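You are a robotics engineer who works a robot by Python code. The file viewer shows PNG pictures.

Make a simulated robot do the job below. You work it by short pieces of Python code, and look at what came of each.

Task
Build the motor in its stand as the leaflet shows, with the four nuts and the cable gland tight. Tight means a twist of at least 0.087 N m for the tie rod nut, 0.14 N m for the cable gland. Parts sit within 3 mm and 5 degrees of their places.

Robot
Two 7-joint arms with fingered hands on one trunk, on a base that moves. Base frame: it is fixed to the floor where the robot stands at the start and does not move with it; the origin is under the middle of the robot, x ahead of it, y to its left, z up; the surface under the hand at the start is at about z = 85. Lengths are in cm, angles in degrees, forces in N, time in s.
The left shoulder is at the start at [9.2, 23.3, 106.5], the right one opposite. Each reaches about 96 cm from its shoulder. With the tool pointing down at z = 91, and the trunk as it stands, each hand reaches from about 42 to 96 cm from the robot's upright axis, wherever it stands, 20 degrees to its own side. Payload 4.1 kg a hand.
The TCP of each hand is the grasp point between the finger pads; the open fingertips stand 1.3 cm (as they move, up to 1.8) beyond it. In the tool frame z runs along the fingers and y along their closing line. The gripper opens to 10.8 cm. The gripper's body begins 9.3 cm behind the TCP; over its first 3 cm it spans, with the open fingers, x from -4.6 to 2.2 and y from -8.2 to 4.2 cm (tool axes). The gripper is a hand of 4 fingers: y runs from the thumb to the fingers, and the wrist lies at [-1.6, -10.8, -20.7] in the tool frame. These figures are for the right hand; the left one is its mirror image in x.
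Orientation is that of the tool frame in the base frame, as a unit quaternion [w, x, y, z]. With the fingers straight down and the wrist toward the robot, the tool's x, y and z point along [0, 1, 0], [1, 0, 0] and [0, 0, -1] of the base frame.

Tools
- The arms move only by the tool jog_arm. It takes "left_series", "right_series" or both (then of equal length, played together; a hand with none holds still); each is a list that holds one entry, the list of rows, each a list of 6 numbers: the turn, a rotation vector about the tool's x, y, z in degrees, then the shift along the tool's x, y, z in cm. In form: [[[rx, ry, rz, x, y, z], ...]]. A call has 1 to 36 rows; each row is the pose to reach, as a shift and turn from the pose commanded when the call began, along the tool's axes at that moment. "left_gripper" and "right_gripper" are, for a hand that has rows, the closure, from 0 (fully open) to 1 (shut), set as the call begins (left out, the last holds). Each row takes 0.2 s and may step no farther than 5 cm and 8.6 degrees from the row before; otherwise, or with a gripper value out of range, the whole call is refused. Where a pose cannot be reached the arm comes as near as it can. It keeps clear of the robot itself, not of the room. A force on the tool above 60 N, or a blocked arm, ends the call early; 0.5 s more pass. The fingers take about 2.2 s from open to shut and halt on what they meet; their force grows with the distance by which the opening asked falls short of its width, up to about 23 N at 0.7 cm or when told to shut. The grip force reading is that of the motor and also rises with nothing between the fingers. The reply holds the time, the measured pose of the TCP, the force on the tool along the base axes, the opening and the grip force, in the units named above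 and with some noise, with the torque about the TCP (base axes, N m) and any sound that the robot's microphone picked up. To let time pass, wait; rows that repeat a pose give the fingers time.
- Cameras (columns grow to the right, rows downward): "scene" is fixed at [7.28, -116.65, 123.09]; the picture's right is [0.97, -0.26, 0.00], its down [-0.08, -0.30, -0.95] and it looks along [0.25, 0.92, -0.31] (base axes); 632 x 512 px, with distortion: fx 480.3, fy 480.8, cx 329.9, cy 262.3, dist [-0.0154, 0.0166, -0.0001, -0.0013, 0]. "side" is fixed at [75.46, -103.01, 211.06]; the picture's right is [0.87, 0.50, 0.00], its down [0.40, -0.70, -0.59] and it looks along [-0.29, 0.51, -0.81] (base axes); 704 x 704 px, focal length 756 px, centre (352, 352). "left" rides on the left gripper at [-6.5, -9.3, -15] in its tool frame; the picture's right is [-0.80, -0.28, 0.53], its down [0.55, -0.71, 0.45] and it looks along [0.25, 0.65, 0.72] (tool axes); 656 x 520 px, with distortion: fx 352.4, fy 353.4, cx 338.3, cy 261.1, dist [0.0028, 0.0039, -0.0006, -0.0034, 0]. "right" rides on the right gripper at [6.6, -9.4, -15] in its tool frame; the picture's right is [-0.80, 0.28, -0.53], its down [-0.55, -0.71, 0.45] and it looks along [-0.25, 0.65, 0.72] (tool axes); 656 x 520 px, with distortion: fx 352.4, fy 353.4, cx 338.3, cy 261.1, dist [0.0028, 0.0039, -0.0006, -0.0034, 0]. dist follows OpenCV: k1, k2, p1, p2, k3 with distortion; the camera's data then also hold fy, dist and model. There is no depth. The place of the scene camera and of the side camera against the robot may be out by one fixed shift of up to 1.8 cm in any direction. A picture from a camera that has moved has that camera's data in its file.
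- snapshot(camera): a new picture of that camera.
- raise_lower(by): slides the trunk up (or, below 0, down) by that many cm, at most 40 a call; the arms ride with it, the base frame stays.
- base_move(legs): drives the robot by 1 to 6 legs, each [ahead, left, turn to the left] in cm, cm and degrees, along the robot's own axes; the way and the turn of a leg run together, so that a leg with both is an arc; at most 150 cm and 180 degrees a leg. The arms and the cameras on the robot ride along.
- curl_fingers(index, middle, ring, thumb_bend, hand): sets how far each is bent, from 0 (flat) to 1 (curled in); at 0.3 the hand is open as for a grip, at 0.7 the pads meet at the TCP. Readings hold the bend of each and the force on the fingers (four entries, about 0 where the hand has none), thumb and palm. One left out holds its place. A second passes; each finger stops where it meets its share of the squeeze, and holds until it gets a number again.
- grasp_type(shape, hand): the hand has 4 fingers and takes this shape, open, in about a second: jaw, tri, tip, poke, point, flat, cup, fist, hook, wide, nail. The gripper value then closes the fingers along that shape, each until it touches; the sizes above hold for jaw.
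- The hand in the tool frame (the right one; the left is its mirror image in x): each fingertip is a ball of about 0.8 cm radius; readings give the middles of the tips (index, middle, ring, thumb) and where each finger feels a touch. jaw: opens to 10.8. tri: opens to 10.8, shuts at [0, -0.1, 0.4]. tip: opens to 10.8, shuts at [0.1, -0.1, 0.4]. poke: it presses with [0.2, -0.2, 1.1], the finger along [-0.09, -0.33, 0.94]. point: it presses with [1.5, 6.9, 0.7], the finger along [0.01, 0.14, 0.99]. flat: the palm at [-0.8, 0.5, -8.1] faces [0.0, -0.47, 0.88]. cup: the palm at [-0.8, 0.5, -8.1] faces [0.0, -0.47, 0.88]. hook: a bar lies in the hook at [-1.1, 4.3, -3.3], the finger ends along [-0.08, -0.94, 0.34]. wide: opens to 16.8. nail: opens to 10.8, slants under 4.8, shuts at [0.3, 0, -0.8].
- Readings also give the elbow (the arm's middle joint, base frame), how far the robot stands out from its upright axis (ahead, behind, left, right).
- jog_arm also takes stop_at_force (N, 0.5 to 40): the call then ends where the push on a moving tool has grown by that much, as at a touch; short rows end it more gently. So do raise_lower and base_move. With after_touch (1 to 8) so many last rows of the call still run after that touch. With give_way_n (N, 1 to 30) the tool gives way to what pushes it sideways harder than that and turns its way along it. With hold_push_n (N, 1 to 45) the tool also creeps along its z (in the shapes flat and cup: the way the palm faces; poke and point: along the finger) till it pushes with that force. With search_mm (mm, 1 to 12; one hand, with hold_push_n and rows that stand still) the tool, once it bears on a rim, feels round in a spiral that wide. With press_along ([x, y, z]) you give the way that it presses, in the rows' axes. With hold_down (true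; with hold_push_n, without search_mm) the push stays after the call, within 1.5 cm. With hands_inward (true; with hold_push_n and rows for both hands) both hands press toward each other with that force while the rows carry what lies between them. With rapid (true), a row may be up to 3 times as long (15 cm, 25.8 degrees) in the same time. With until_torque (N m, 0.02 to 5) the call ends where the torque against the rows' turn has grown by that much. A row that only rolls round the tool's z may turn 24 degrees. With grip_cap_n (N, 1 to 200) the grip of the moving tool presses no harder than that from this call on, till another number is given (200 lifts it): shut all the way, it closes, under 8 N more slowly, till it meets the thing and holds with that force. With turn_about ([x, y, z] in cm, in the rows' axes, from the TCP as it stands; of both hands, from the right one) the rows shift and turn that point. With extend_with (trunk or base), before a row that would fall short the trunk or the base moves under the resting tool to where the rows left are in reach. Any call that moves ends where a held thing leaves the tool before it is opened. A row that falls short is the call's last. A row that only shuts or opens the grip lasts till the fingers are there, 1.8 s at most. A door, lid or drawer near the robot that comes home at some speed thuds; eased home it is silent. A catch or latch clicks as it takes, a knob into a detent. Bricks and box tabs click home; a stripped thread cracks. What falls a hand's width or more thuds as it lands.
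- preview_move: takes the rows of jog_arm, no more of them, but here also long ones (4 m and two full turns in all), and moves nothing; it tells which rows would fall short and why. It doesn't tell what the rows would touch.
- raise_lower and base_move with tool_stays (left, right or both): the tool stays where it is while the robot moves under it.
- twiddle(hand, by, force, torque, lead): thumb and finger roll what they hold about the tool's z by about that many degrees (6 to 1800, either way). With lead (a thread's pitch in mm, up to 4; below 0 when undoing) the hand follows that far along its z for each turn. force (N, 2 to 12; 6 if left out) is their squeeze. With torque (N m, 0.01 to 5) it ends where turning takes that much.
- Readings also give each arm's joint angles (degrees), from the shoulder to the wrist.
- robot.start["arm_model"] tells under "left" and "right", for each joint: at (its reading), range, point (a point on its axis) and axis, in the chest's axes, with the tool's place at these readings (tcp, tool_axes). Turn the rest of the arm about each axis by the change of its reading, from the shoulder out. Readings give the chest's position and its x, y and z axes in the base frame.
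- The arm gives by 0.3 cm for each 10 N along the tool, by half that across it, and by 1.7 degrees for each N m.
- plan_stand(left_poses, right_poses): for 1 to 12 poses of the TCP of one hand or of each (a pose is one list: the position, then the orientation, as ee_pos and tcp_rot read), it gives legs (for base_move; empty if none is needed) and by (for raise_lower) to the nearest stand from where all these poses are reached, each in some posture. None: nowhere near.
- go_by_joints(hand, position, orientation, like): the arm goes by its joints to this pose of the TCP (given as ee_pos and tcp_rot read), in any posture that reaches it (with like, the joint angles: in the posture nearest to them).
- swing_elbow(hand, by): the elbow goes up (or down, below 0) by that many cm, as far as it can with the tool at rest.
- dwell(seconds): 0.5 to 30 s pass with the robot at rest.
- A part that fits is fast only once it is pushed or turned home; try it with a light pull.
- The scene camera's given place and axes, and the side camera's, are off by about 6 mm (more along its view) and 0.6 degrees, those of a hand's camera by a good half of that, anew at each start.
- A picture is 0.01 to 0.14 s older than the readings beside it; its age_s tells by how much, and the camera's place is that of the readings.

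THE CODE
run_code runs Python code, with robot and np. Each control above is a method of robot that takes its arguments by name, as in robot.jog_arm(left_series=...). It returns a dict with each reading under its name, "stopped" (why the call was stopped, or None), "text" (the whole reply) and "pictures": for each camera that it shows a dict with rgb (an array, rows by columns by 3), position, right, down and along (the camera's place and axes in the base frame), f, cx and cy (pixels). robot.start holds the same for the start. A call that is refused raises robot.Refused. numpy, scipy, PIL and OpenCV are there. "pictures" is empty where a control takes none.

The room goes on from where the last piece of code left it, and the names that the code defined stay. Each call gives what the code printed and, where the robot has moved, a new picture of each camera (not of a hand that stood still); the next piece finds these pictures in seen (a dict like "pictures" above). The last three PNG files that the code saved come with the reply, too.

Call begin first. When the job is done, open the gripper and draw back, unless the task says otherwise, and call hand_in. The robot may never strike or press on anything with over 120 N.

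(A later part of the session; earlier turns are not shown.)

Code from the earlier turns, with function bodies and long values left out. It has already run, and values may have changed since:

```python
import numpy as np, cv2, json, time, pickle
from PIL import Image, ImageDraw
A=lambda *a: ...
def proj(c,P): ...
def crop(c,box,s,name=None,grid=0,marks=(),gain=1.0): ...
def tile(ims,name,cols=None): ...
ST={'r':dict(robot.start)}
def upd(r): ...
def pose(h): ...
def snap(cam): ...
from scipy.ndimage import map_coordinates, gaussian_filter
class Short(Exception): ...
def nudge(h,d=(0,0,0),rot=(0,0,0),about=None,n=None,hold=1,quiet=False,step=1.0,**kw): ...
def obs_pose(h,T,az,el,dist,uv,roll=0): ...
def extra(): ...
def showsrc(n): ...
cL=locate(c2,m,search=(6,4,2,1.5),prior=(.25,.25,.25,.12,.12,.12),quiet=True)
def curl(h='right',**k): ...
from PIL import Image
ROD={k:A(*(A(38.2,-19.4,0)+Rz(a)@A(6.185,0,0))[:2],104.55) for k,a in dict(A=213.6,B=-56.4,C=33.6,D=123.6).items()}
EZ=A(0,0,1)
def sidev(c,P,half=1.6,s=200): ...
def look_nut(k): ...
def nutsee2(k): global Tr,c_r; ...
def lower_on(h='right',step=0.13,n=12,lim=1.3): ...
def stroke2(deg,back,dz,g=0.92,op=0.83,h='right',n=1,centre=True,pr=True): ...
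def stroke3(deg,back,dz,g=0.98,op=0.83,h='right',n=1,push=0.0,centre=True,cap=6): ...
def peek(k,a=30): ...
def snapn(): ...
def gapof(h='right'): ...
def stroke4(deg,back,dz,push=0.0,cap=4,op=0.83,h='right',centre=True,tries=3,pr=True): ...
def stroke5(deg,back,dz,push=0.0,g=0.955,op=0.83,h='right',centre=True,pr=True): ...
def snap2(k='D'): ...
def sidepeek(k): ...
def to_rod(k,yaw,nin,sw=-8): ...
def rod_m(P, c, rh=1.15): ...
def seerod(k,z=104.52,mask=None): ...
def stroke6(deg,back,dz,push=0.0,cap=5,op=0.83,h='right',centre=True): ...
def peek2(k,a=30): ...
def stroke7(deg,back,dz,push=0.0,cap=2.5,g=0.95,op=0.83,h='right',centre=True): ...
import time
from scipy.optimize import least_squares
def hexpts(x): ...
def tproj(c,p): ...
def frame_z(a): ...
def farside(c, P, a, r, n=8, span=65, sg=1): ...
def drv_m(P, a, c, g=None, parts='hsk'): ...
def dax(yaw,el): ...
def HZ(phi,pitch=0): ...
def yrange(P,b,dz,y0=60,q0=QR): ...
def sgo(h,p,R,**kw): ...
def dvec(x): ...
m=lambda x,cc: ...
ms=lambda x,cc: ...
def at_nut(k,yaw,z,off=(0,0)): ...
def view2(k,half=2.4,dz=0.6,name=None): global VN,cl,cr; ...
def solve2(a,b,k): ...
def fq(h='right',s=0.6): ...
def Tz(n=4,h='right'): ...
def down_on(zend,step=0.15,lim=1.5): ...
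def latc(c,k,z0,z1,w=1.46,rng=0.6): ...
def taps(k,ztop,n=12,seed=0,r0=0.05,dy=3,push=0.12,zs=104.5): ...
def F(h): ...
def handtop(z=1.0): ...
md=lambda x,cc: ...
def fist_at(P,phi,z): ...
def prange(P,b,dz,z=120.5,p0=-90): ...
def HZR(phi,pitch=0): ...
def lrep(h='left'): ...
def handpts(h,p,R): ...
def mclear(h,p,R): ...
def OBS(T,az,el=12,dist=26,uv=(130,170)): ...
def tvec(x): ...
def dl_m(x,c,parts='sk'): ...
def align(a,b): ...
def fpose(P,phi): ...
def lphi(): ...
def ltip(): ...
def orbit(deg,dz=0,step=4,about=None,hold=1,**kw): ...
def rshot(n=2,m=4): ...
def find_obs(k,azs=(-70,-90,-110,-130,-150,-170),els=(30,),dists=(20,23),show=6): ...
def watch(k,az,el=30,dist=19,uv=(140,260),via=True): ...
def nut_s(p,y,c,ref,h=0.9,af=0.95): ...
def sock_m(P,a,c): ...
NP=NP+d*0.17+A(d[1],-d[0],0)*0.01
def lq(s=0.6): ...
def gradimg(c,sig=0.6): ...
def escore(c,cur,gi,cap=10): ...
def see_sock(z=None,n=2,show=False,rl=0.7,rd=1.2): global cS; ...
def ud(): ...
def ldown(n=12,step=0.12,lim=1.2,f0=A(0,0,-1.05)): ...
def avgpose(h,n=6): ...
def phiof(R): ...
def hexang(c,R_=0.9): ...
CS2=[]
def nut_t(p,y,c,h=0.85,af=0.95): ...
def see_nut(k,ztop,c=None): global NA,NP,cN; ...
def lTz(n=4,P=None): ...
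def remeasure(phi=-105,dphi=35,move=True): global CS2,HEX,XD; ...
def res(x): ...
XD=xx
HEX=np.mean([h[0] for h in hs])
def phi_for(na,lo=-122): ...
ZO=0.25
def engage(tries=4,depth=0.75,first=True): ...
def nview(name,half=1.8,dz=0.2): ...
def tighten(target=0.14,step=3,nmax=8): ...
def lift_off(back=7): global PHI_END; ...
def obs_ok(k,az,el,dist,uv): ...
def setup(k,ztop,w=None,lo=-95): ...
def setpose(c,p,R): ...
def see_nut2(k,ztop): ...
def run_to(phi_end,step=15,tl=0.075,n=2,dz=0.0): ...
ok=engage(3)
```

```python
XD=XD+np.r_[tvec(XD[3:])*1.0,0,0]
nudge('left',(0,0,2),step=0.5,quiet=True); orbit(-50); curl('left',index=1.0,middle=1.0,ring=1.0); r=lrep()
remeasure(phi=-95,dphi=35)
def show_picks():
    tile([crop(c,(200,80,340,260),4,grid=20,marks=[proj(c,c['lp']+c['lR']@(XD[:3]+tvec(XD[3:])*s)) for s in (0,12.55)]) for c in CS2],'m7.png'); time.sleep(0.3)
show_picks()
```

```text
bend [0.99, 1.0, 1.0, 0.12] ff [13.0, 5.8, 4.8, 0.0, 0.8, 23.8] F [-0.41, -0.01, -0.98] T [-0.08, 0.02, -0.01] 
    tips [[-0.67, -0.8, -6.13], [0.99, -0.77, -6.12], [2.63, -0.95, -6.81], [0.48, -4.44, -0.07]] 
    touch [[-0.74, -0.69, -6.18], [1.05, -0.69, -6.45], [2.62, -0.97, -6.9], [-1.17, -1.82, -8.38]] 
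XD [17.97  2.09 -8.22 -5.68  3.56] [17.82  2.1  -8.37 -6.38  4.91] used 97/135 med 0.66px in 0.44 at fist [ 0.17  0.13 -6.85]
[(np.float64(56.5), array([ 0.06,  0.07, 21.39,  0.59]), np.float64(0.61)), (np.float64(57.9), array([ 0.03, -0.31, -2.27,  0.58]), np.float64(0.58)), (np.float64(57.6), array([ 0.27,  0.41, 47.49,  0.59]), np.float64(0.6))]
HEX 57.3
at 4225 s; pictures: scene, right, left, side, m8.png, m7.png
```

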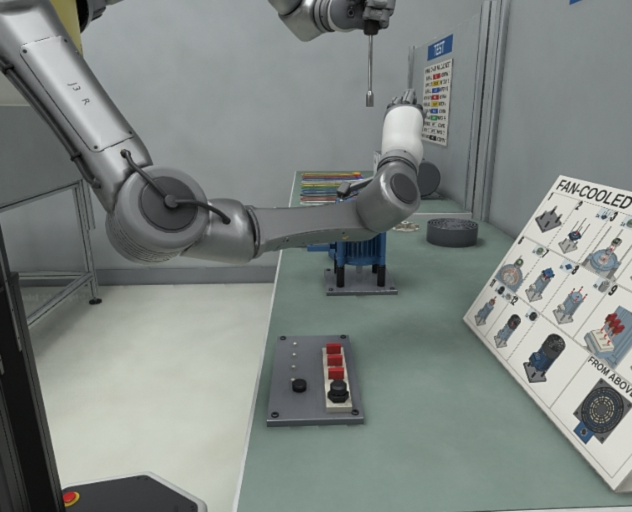

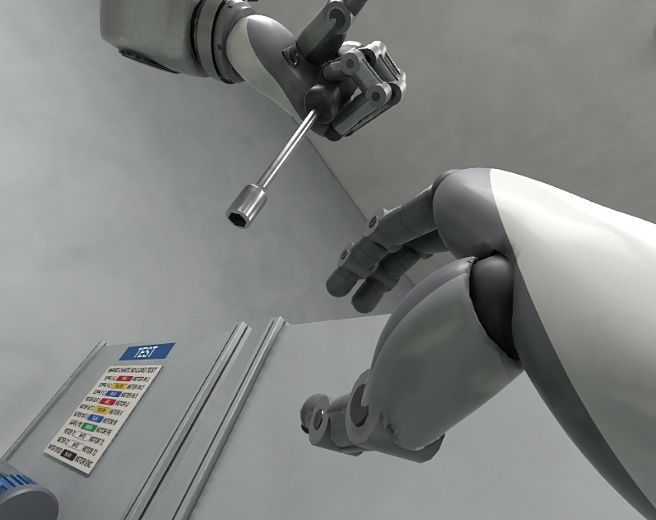

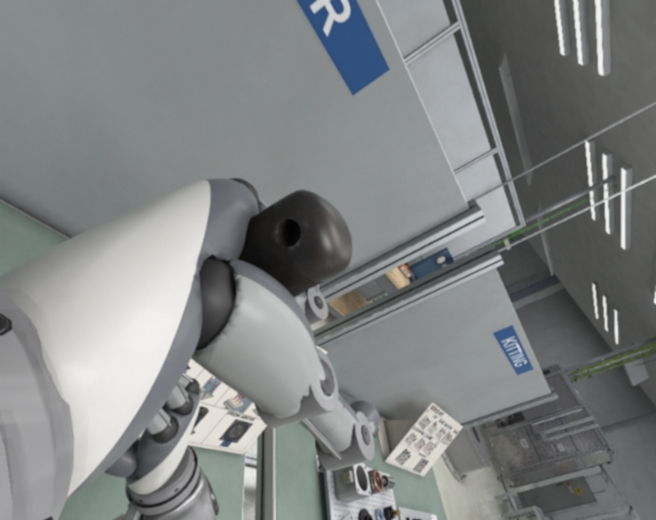

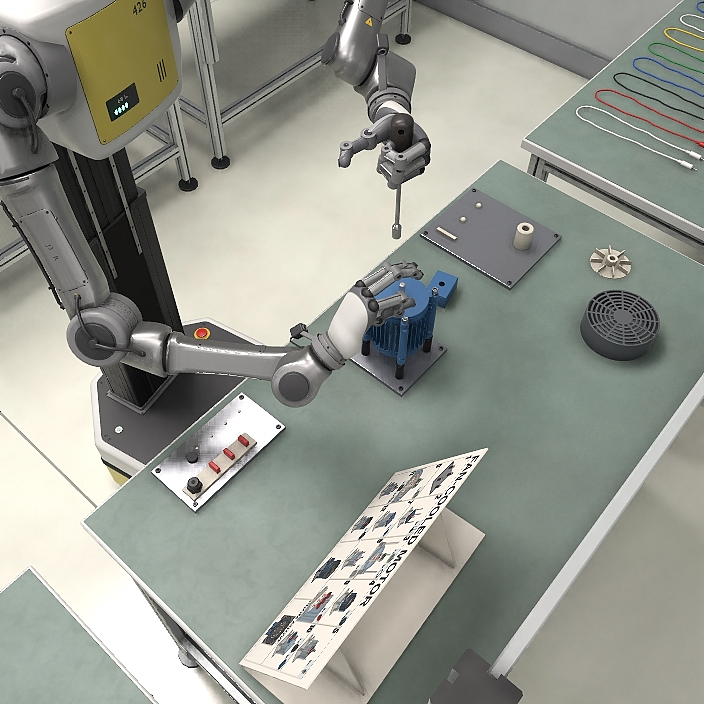

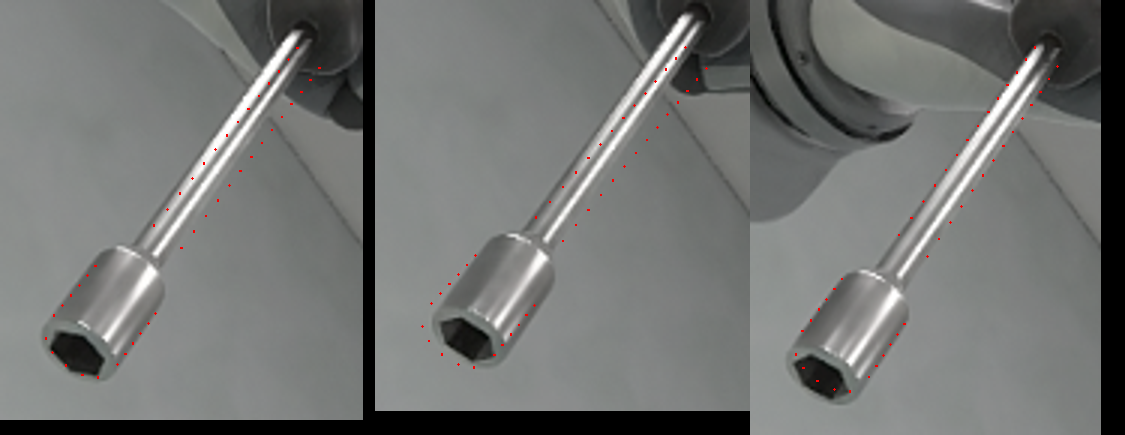

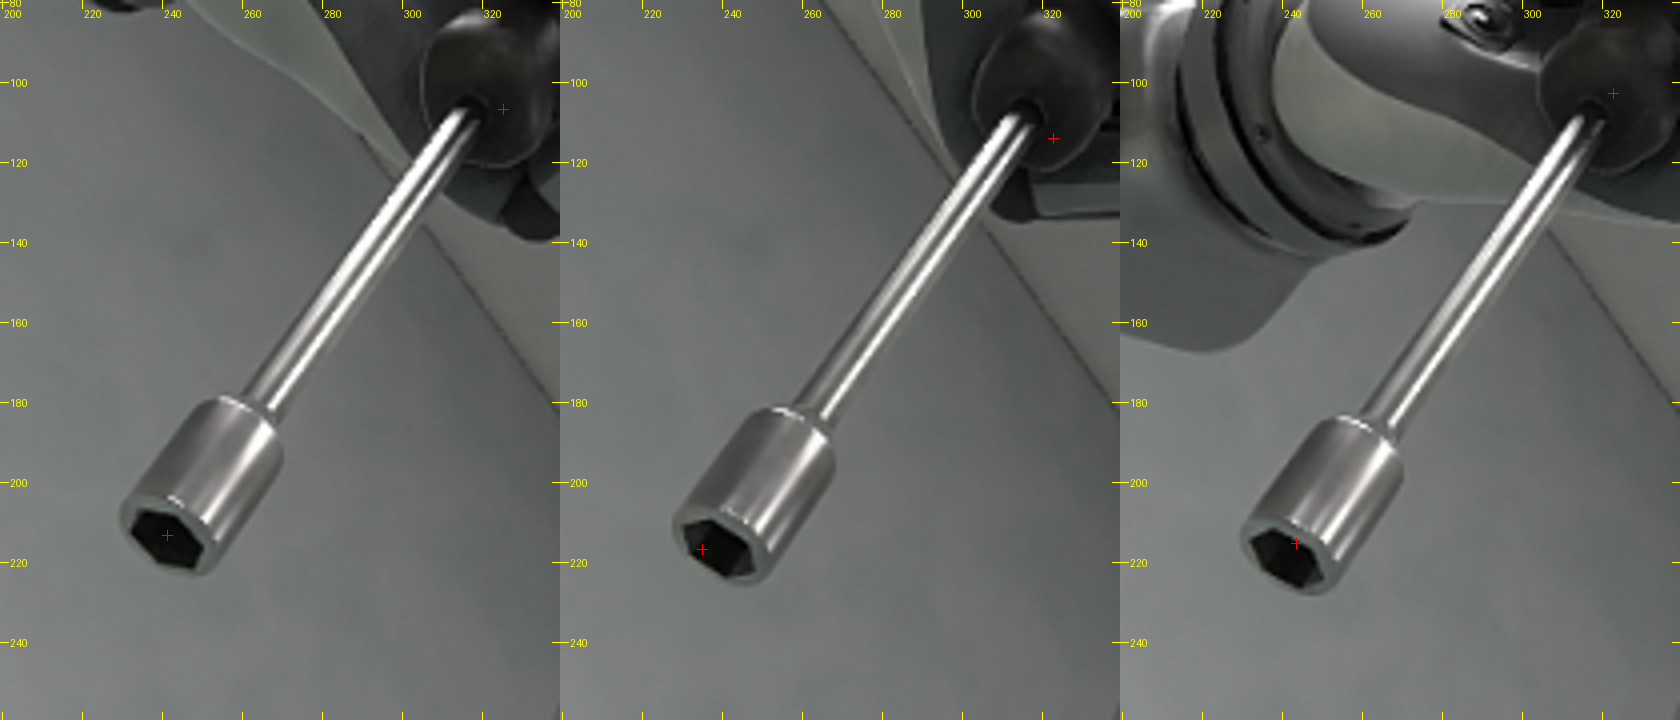

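```python
def pickfit(obs):
    global XD,HEX
    def res(x):
        return np.concatenate([np.r_[proj(c,x[5:]+c['lp']+c['lR']@x[:3])-o[0],proj(c,x[5:]+c['lp']+c['lR']@(x[:3]+tvec(x[3:5])*12.55))-o[1]] for c,o in zip(CS2,obs)]+[x[5:]*5])
    o_=least_squares(res,np.r_[XD,0,0,0]); XD=o_.x[:5]; print(o_.x.round(2),o_.fun[:12].round(1),(XD[:3]+tvec(XD[3:])*XD[0]).round(2))
    hs=[hexang(c) for c in CS2]; z=np.mean([np.exp(1j*np.radians(h[0]*6)) for h in hs]); HEX=np.degrees(np.angle(z))/6%60; print('HEX %.1f'%HEX)
pickfit([((241.2,214),(317,107)),((238.7,216.7),(316,108.5)),((240.7,219.5),(316.5,109))])
VW={'D':[(-100,18,31,(130,170)),(-172,18,27,(130,170))],'A':[(-105,18,23,(130,170)),(-178,18,21,(130,190))],'C':[(-150,18,31,(130,170)),(-88,18,23,(130,170))]}
for k in 'DAC':
    for w in VW[k]: obs_ok(k,*w)
```

```text
[18.06  1.77 -8.39 -7.32  1.62  0.25 -0.21 -0.  ] [-0.4  0.1  0.1 -0.2 -1.3  0.9  1.1 -0.1  0.7 -1.8 -0.5  1.2] [ 0.15 -0.53 -7.89]
HEX 57.4
D -100 18 31 (130, 170) [ 42.9 -32.7 107.1] (3.8, 104.4, 118.0) near axis 16.3 high 17.1 [ 43.  48. -63.  78. -25.  23.  82.] 0 23.0
D -172 18 27 (130, 170) [ 23.5 -27.2 105.9] (5.2, 103.1, 116.8) near axis 13.5 high 14.1 [-22. -20. -36. 113. -69. -41.  42.] 0 51.0
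A -105 18 23 (130, 170) [ 41.5 -34.6 104.7] (4.0, 101.9, 115.5) near axis 11.3 high 12.7 [ 37.  49. -60.  82. -24.  17.  79.] 0 23.8
A -178 18 21 (130, 190) [ 26.7 -34.1 104.7] (7.6, 101.9, 114.9) near axis 10.0 high 11.0 [-18. -20. -24. 111. -66. -35.  43.] 0 46.0
C -150 18 31 (130, 170) [ 34.5 -34.1 107.1] (4.9, 104.4, 118.0) near axis 16.3 high 17.1 [ 10.  25. -40. 116. -24. -50.  51.] 0 38.8
C -88 18 23 (130, 170) [ 54.9 -24.7 104.7] (7.6, 101.9, 115.5) near axis 11.3 high 12.7 [  71.   15. -144.   20.   65.   62.   56.] 0.3 10.7
at 4225 s; pictures: none, as the robot has not moved
```

```python
r=upd(robot.dwell(seconds=0.5)); print(r['text'])
for k in ['scene','side','left','right']:
    c=snap(k); Image.fromarray(c['rgb']).save('v_%s.png'%k)
tile([Image.open('v_scene.png'),Image.open('v_side.png')],'m1.png'); tile([Image.open('v_left.png'),Image.open('v_right.png')],'m2.png'); time.sleep(0.3)
```

```text
clock: 4225.9
left_ee_pos: [37.66, -31.76, 141.07]
left_tcp_rot: [-0.453, -0.489, -0.5, 0.553]
left_wrist_force: [0.4, -0.3, -0.1]
left_mean force: [0.1, -0.01, -0.97]
left_torque: [-0.06, -0.01, 0.01]
left_gripper_width: 5.61
left_grip_force: 26.9
left_shape: fingers
left_bend: [0.99, 1.0, 1.0, 0.12]
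left_finger forces: [13.5, 8.0, 4.5, 0.0, 1.5, 26.8]
left_fingertips: [[-0.47, -0.83, -6.12], [0.99, -0.77, -6.12], [2.75, -0.99, -6.89], [0.48, -4.44, -0.07]]
left_touch: [[-0.52, -0.78, -6.18], [0.97, -0.73, -6.48], [2.72, -0.81, -7.08], [-1.17, -1.77, -8.35]]
left_joint angles: [111.3, 48.9, -109.8, 117.2, 144.9, 35.9, 63.5]
left_elbow: [15.05, 13.95, 160.74]
right_ee_pos: [43.96, -29.13, 118.77]
right_tcp_rot: [0.193, 0.207, 0.697, 0.659]
right_wrist_force: [0.3, 0.1, -0.3]
right_mean force: [-0.13, 0.11, -0.17]
right_torque: [0.01, 0.02, -0.01]
right_gripper_width: 5.45
right_grip_force: 0.0
right_shape: tri
right_bend: [0.5, 0.5, 0.95, 0.49]
right_finger forces: [0.1, 0.0, 0.0, 0.0, 0.0, 0.0]
right_fingertips: [[0.89, 3.44, 0.41], [-0.93, 3.55, 0.35], [-2.7, -0.76, -6.01], [-0.29, -3.56, 0.28]]
right_joint angles: [25.2, 18.7, -26.6, 72.1, -9.1, 47.9, 46.3]
right_elbow: [0.33, -55.31, 109.97]
trunk travel left (down, up): [-92.5, 1.5]
robot x, y, heading: [-26.11, -21.6, -0.5]
stands out: [72.5, 28.9, 44.2, 41.5]
chest position: [-25.62, -22.01, 141.86]
chest axes: [[1.0, -0.0062, -0.0044], [0.0062, 1.0, 0.0003], [0.0044, -0.0003, 1.0]]
stops so far: 1, the hardest at 96 N
at 4226 s; pictures: scene, side, v_right.png, m1.png, m2.png
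```

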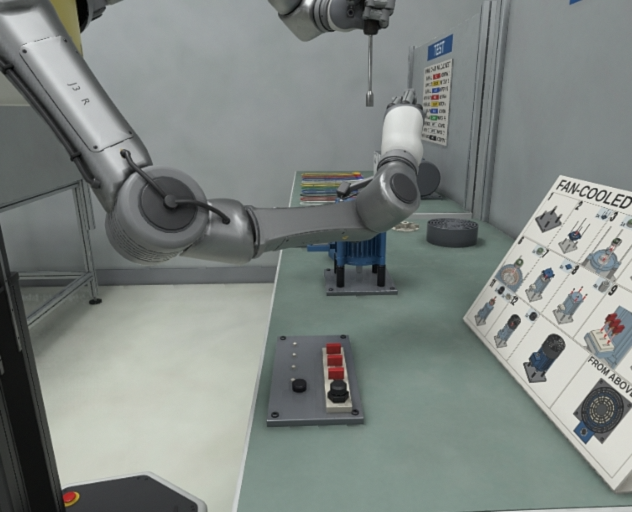

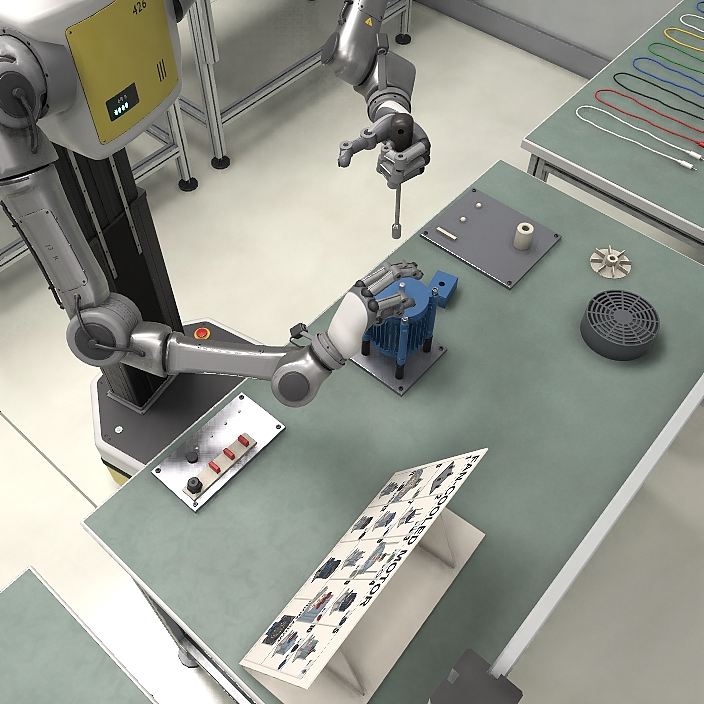

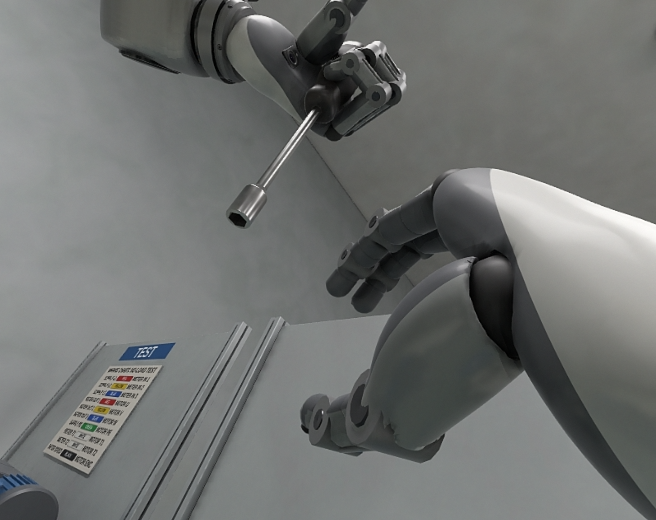

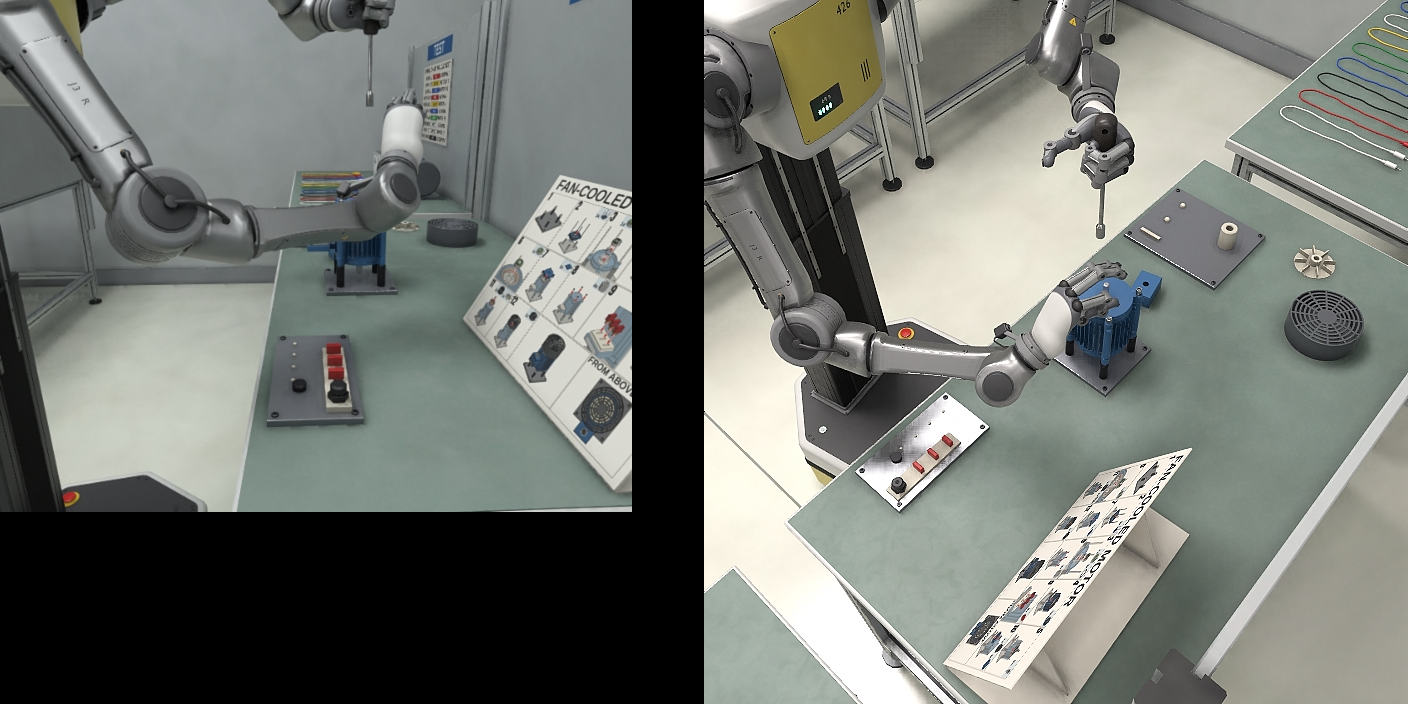

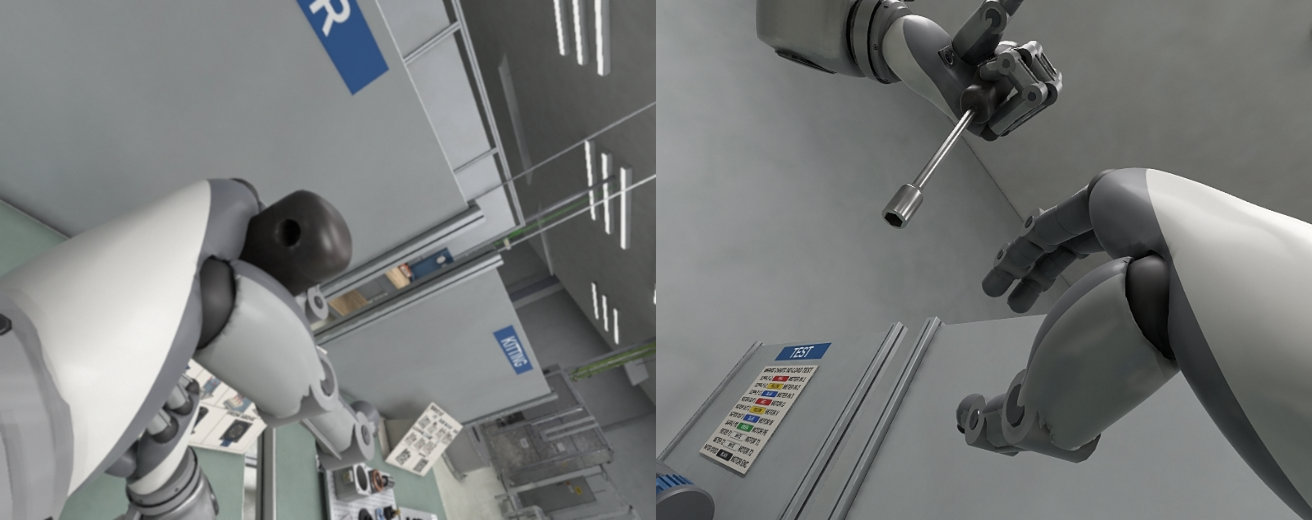

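```python
nudge('right',(0,-6,0),step=2,quiet=True)
watch('D',*VW['D'][0])
im=see_nut2('D',104.33); im.save('m1.png'); sidev(cN,ROD['D'],2.0,160).save('m2.png'); time.sleep(0.3)
```

```text
obs [ 42.9 -32.7 107.1] (3.8, 104.4, 118.0)
  q [42.7, 48.0, -63.3, 79.3, -24.7, 22.1, 81.8] {'rotor': 69.6, 'rods': 21.4, 'leaf': 23.2, 'lid': 46.5, 'bench': 22.1}
nut [ 34.83 -14.22 104.33] flats 41.0 score 0.56
at 4235 s; pictures: scene, right, side, m1.png, m2.png
```

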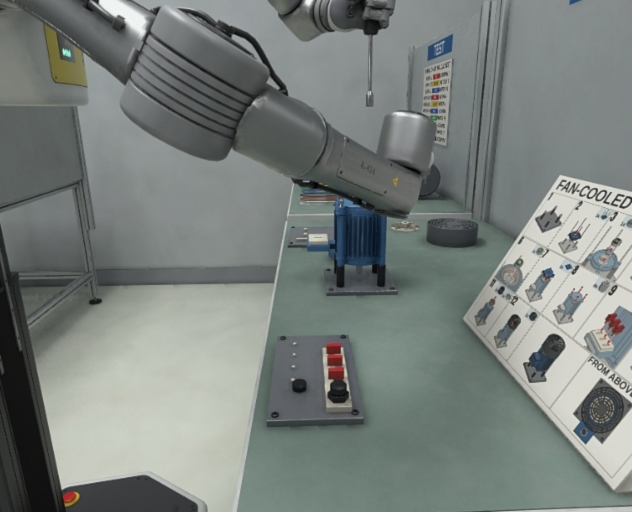

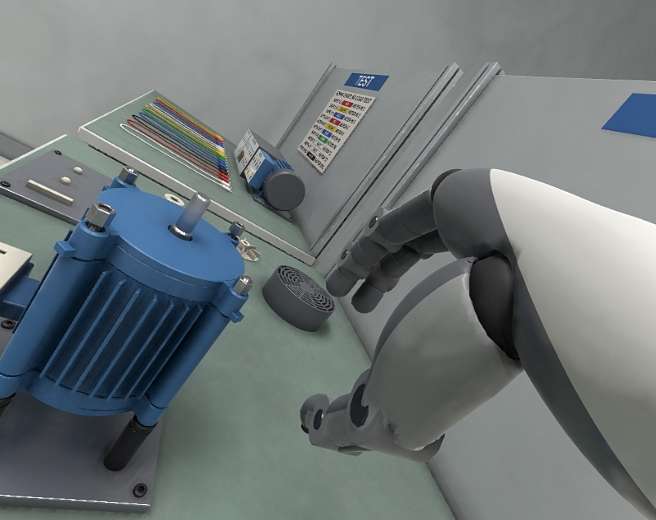

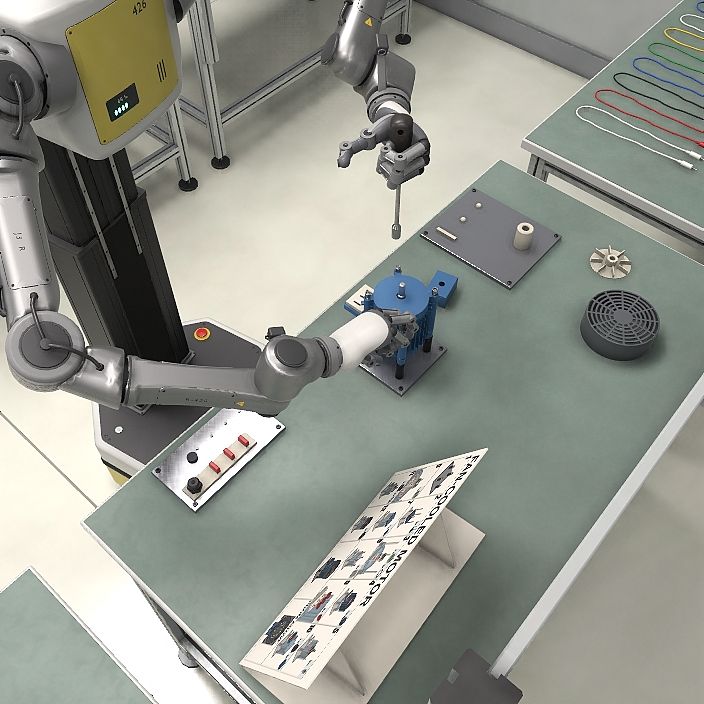

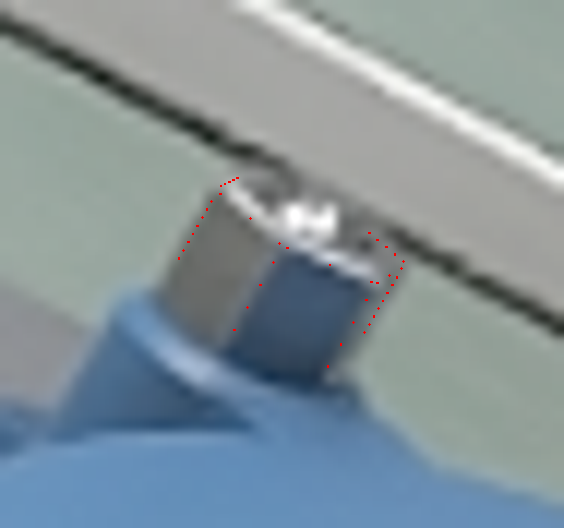

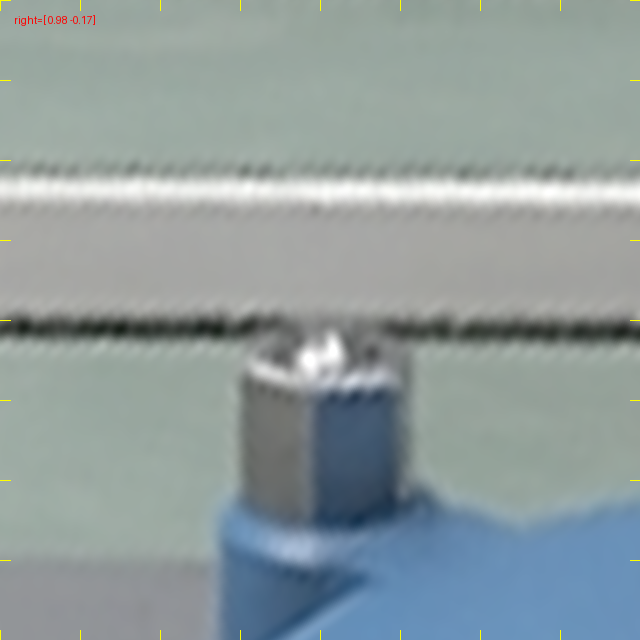

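```python
def prof(c,k,z0,z1,half=1.6):
    d=ROD[k]-c['position']; d[2]=0; d/=np.linalg.norm(d); u=A(d[1],-d[0],0)
    xs=np.arange(-half,half+.001,0.01); zs=np.linspace(z0,z1,16); P=A(ROD[k][0],ROD[k][1],0)+xs[None,:,None]*u+zs[:,None,None]*EZ
    uv=proj(c,P.reshape(-1,3)); I=np.stack([map_coordinates(c['rgb'][...,j].astype(float),[uv[:,1],uv[:,0]],order=3,mode='nearest') for j in range(3)],-1).reshape(16,len(xs),3)
    D_=np.zeros(I.shape[:2]); ch=np.stack([I.mean(2)*0.7,I[...,2]-I[...,0],I[...,1]-I[...,0]],-1)
    from scipy.ndimage import uniform_filter1d
    ch=uniform_filter1d(ch,4,axis=0); D_[:,3:-3]=np.linalg.norm(ch[:,6:]-ch[:,:-6],axis=2)
    return xs,np.sqrt(D_).mean(0),u,d
def pair(xs,G,ws,rng=0.6,c0=0):
    cs=c0+np.arange(-rng,rng,0.005); best=max(((np.interp(cs-w/2,xs,G)+np.interp(cs+w/2,xs,G)).max(),cs[(np.interp(cs-w/2,xs,G)+np.interp(cs+w/2,xs,G)).argmax()],w) for w in ws)
    return best[1],best[2]
def latm(k,ztop,zs,name='m1.png',n=3,half=1.7,c=None):
    global cL
    cL=c=rshot(n) if c is None else c
    xs,G,u,d=prof(c,k,ztop-0.7,ztop-0.25); cn,wn=pair(xs,G,np.arange(0.95,1.13,0.01),0.4)
    xs,G,u,d=prof(c,k,zs+0.2,zs+1.3); cs,ws=pair(xs,G,np.arange(1.40,1.52,0.01),0.7)
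    s=200; zc=ztop+0.5; im=sidev(c,A(ROD[k][0],ROD[k][1],zc),half,s); dr=ImageDraw.Draw(im)
    for cc,w,z0,z1 in ((cn,wn,ztop-0.7,ztop-0.25),(cs,ws,zs+0.2,zs+1.3)):
        for x in (cc-w/2,cc+w/2):
            for z in np.arange(z0,z1,0.06): dr.point([((x+half)*s,(zc+half-z)*s),((x+half)*s,(zc+half-z)*s+1)],fill=(255,0,0))
    if name: im.save(name); time.sleep(0.3)
    print('  nut %.3f (w %.2f)  sock %.3f (w %.2f)  off %.3f'%(cn,wn,cs,ws,cs-cn),'u',u[:2].round(2),'tip',ltip().round(2),'phi %.1f'%lphi()); return (cs-cn),u,im
ph=phi_for(41.0,-95); print(ph)
sgo('left',*fpose((*ROD['D'][:2],112),ph),step=2,astep=4,quiet=True)
sgo('left',*fpose((*ROD['D'][:2],106.0),ph),step=1,quiet=True)
print(ST['r']['left_joint angles'],ST['r']['left_elbow'],ST['r']['left_finger forces'])
e,u,_=latm('D',104.33,106.0-ZO,half=2.2)
```

```text
-76.39998903166799
[94.6, 48.0, -117.7, 123.4, 145.8, 62.2, 51.4] [17.57, 16.9, 150.42] [13.5, 7.8, 4.6, 0.1, 1.5, 26.7]
  nut -0.035 (w 1.07)  sock 0.220 (w 1.46)  off 0.255 u [ 0.98 -0.17] tip [ 34.68 -14.11 106.26] phi -76.3
at 4239 s; pictures: scene, left, side, m1.png
```

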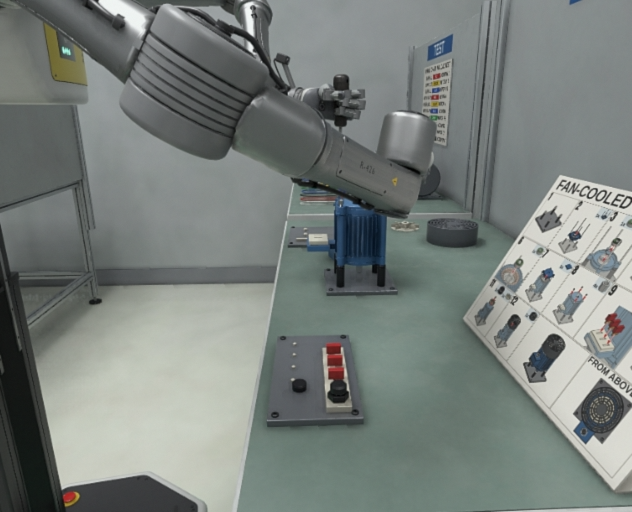

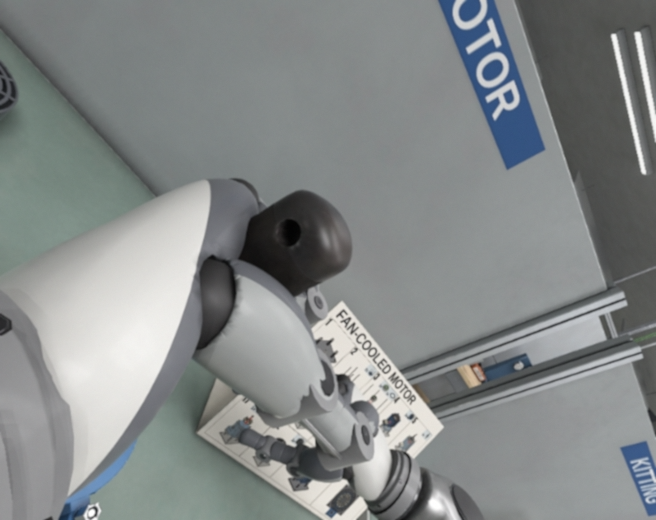

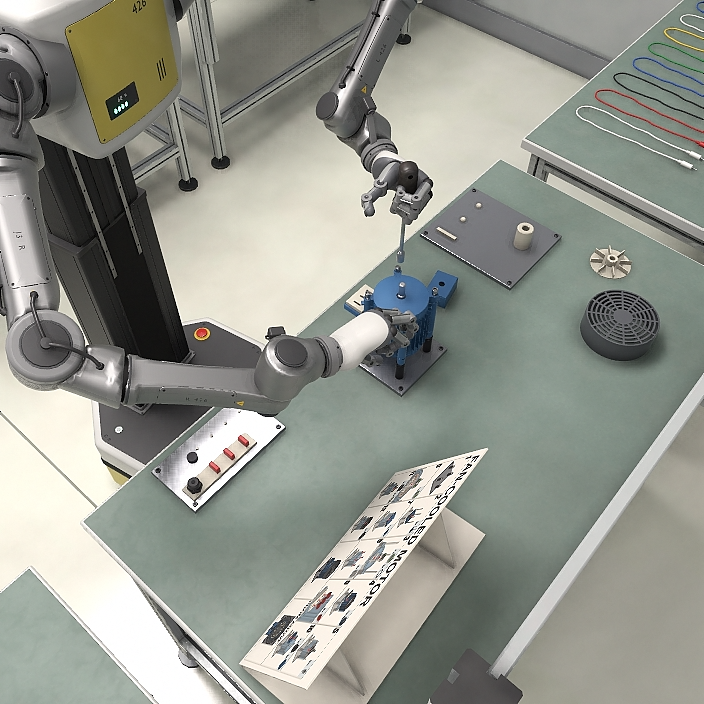

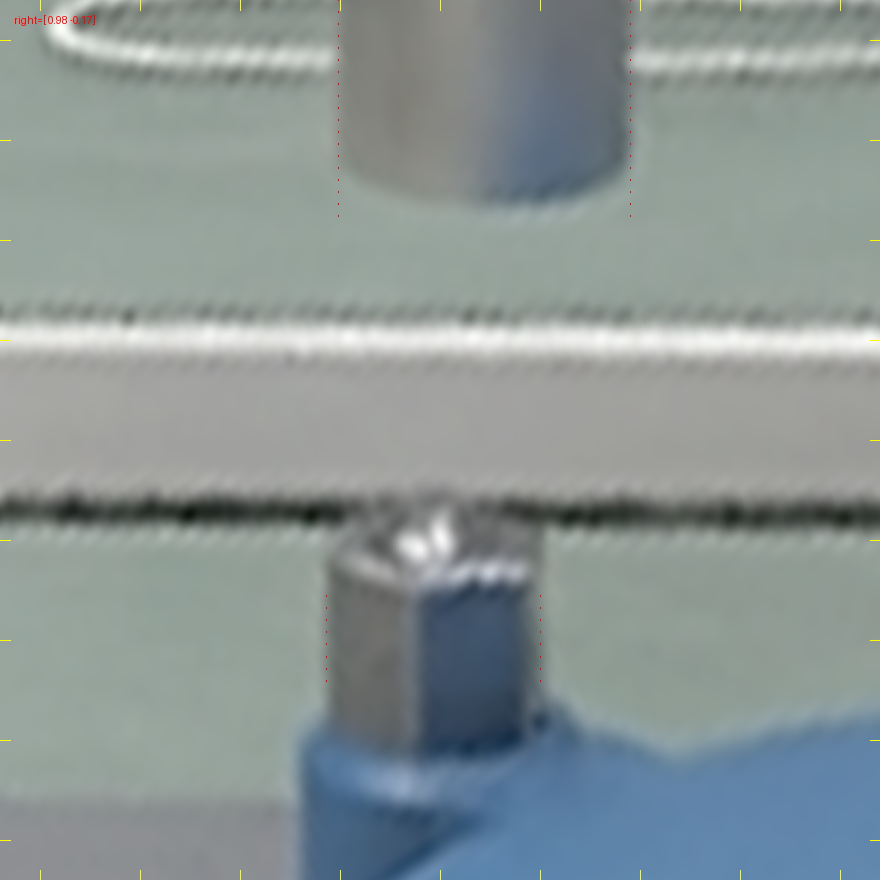

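```python
nudge('left',-e*u+A(0,0,-1.25),step=0.4,quiet=True,hold=2)
e,u,_=latm('D',104.33,105.0)
if abs(e)>0.025:
    nudge('left',-e*u,n=1,quiet=True,hold=2); e,u,_=latm('D',104.33,105.0)
lq()
```

```text
nut -0.035 (w 1.07)  sock -0.085 (w 1.47)  off -0.050 u [ 0.98 -0.17] tip [ 34.46 -14.16 104.88] phi -76.3
  nut -0.030 (w 1.08)  sock -0.035 (w 1.47)  off -0.005 u [ 0.98 -0.17] tip [ 34.5  -14.2  104.87] phi -76.3
   tip [ 34.5  -14.2  104.87] phi -76.3 F [ 0.18  0.   -1.32] ff [13.4, 8.0, 4.5, 0.0, 1.5, 26.6]
at 4243 s; pictures: scene, left, side, m1.png
```

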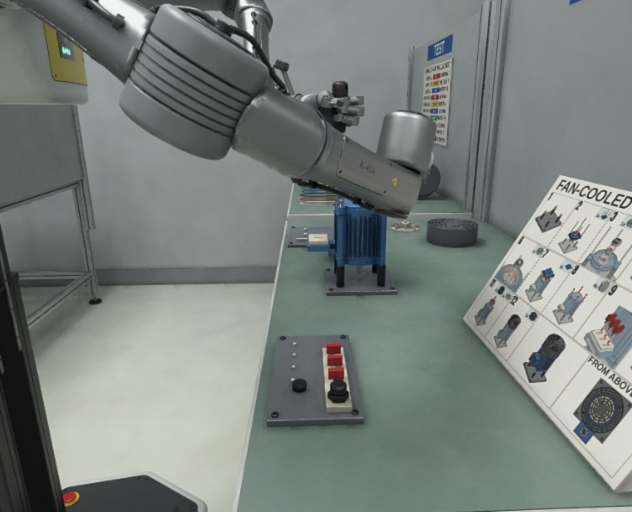

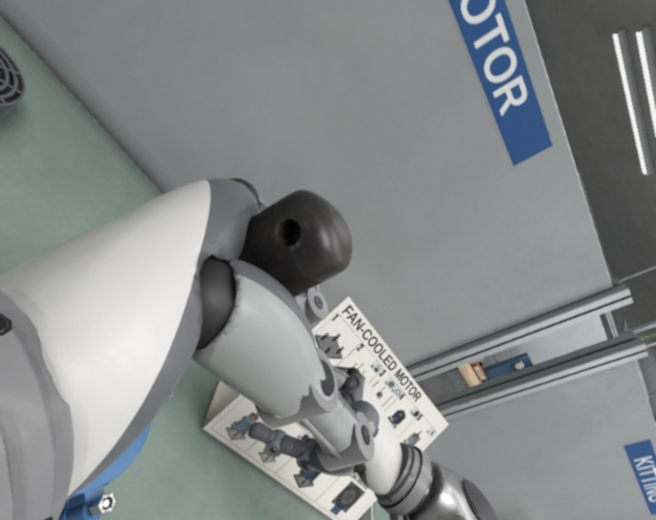

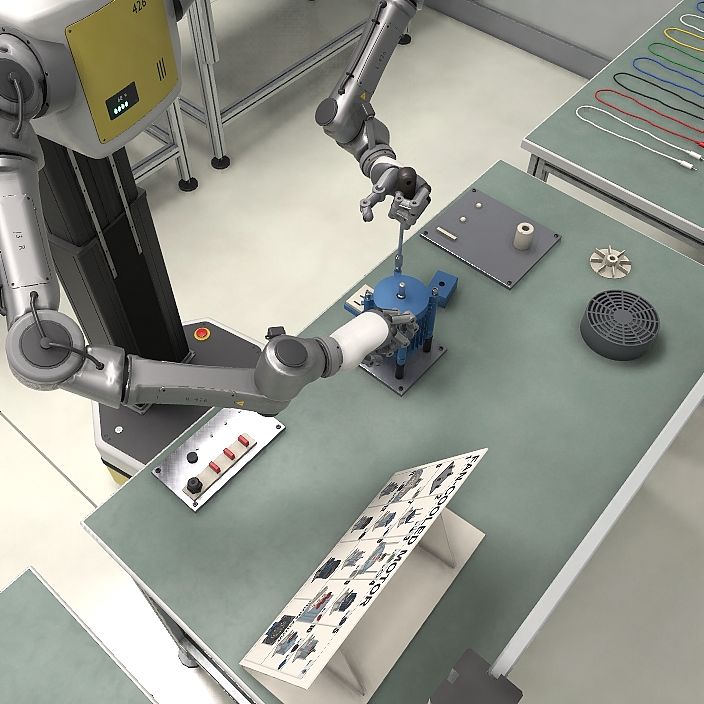

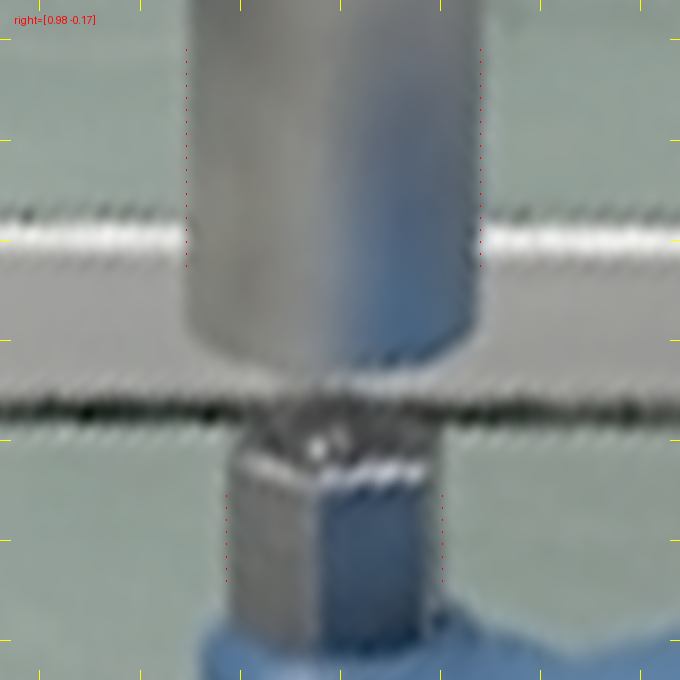

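```python
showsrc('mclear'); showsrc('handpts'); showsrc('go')
for w in [VW['D'][1],(-178,18,25,(130,170)),(-178,18,22,(130,170)),(172,18,22,(130,170))]:
    obs_ok('D',*w)
```

```text
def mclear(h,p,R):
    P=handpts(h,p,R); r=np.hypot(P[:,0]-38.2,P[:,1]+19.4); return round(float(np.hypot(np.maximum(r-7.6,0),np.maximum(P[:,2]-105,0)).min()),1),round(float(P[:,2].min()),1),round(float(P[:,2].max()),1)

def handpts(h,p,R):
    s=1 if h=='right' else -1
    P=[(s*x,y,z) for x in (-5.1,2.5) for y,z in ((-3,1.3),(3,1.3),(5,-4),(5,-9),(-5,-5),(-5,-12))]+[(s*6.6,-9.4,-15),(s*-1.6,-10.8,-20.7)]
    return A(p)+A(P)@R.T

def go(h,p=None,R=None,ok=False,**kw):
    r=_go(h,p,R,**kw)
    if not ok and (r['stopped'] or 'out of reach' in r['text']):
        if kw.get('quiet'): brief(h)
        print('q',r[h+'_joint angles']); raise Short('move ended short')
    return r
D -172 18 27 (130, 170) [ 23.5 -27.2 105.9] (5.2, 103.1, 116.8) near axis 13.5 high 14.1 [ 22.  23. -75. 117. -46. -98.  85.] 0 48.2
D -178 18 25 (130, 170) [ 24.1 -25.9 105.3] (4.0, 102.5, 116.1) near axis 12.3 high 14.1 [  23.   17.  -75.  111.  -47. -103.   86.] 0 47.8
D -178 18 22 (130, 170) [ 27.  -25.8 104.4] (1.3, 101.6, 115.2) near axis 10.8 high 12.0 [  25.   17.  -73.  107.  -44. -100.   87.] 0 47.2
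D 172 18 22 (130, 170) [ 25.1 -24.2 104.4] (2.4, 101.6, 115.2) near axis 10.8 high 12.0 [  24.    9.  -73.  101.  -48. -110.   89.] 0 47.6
at 4243 s; pictures: none, as the robot has not moved
```

```python
CUR=['D',*VW['D'][0]]
def arcto(k,az,el,dist,uv=(130,170),bulge=3,minc=2.0):
    global CUR
    k0,az0,el0,d0,uv0=CUR; n=max(2,int(np.ceil(abs(az-az0)/15))); PS=[]
    for i in range(1,n+1):
        t=i/n; b=np.sin(np.pi*t)
        PS.append(obs_pose('right',ROD[k0]*(1-t)+ROD[k]*t,az0+(az-az0)*t,el0+(el-el0)*t+b*bulge,d0+(dist-d0)*t+b*bulge,A(uv0)*(1-t)+A(uv)*t))
    cl=[mclear('right',p,R)[0] for p,R in PS]; tp=ltip(); nd=[round(float(np.hypot(*(handpts('right',p,R)[:,:2]-tp[:2]).T).min()),1) for p,R in PS]; print('  clear',cl,'driver',nd)
    if min(cl)<minc or min(nd)<4: raise Short('too near')
    for p,R in PS: sgo('right',p,R,step=2,astep=5,quiet=True)
    CUR=[k,az,el,dist,uv]; print('  q',ST['r']['right_joint angles'],ST['r']['right_elbow'],extra())
arcto('D',-178,18,25)
e,u,_=latm('D',104.33,104.9)
```

```text
clear [4.7, 5.5, 6.0, 5.8, 5.0, 4.0] driver [16.7, 16.7, 16.2, 15.1, 13.7, 12.2]
  q [23.2, 17.1, -74.6, 111.3, -47.0, -103.5, 85.3] [-3.03, -53.36, 107.99] 
  nut 0.020 (w 1.06)  sock -0.255 (w 1.47)  off -0.275 u [ 0.04 -1.  ] tip [ 34.59 -13.99 104.88] phi -76.4
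at 4251 s; pictures: scene, right, side, m1.png
```

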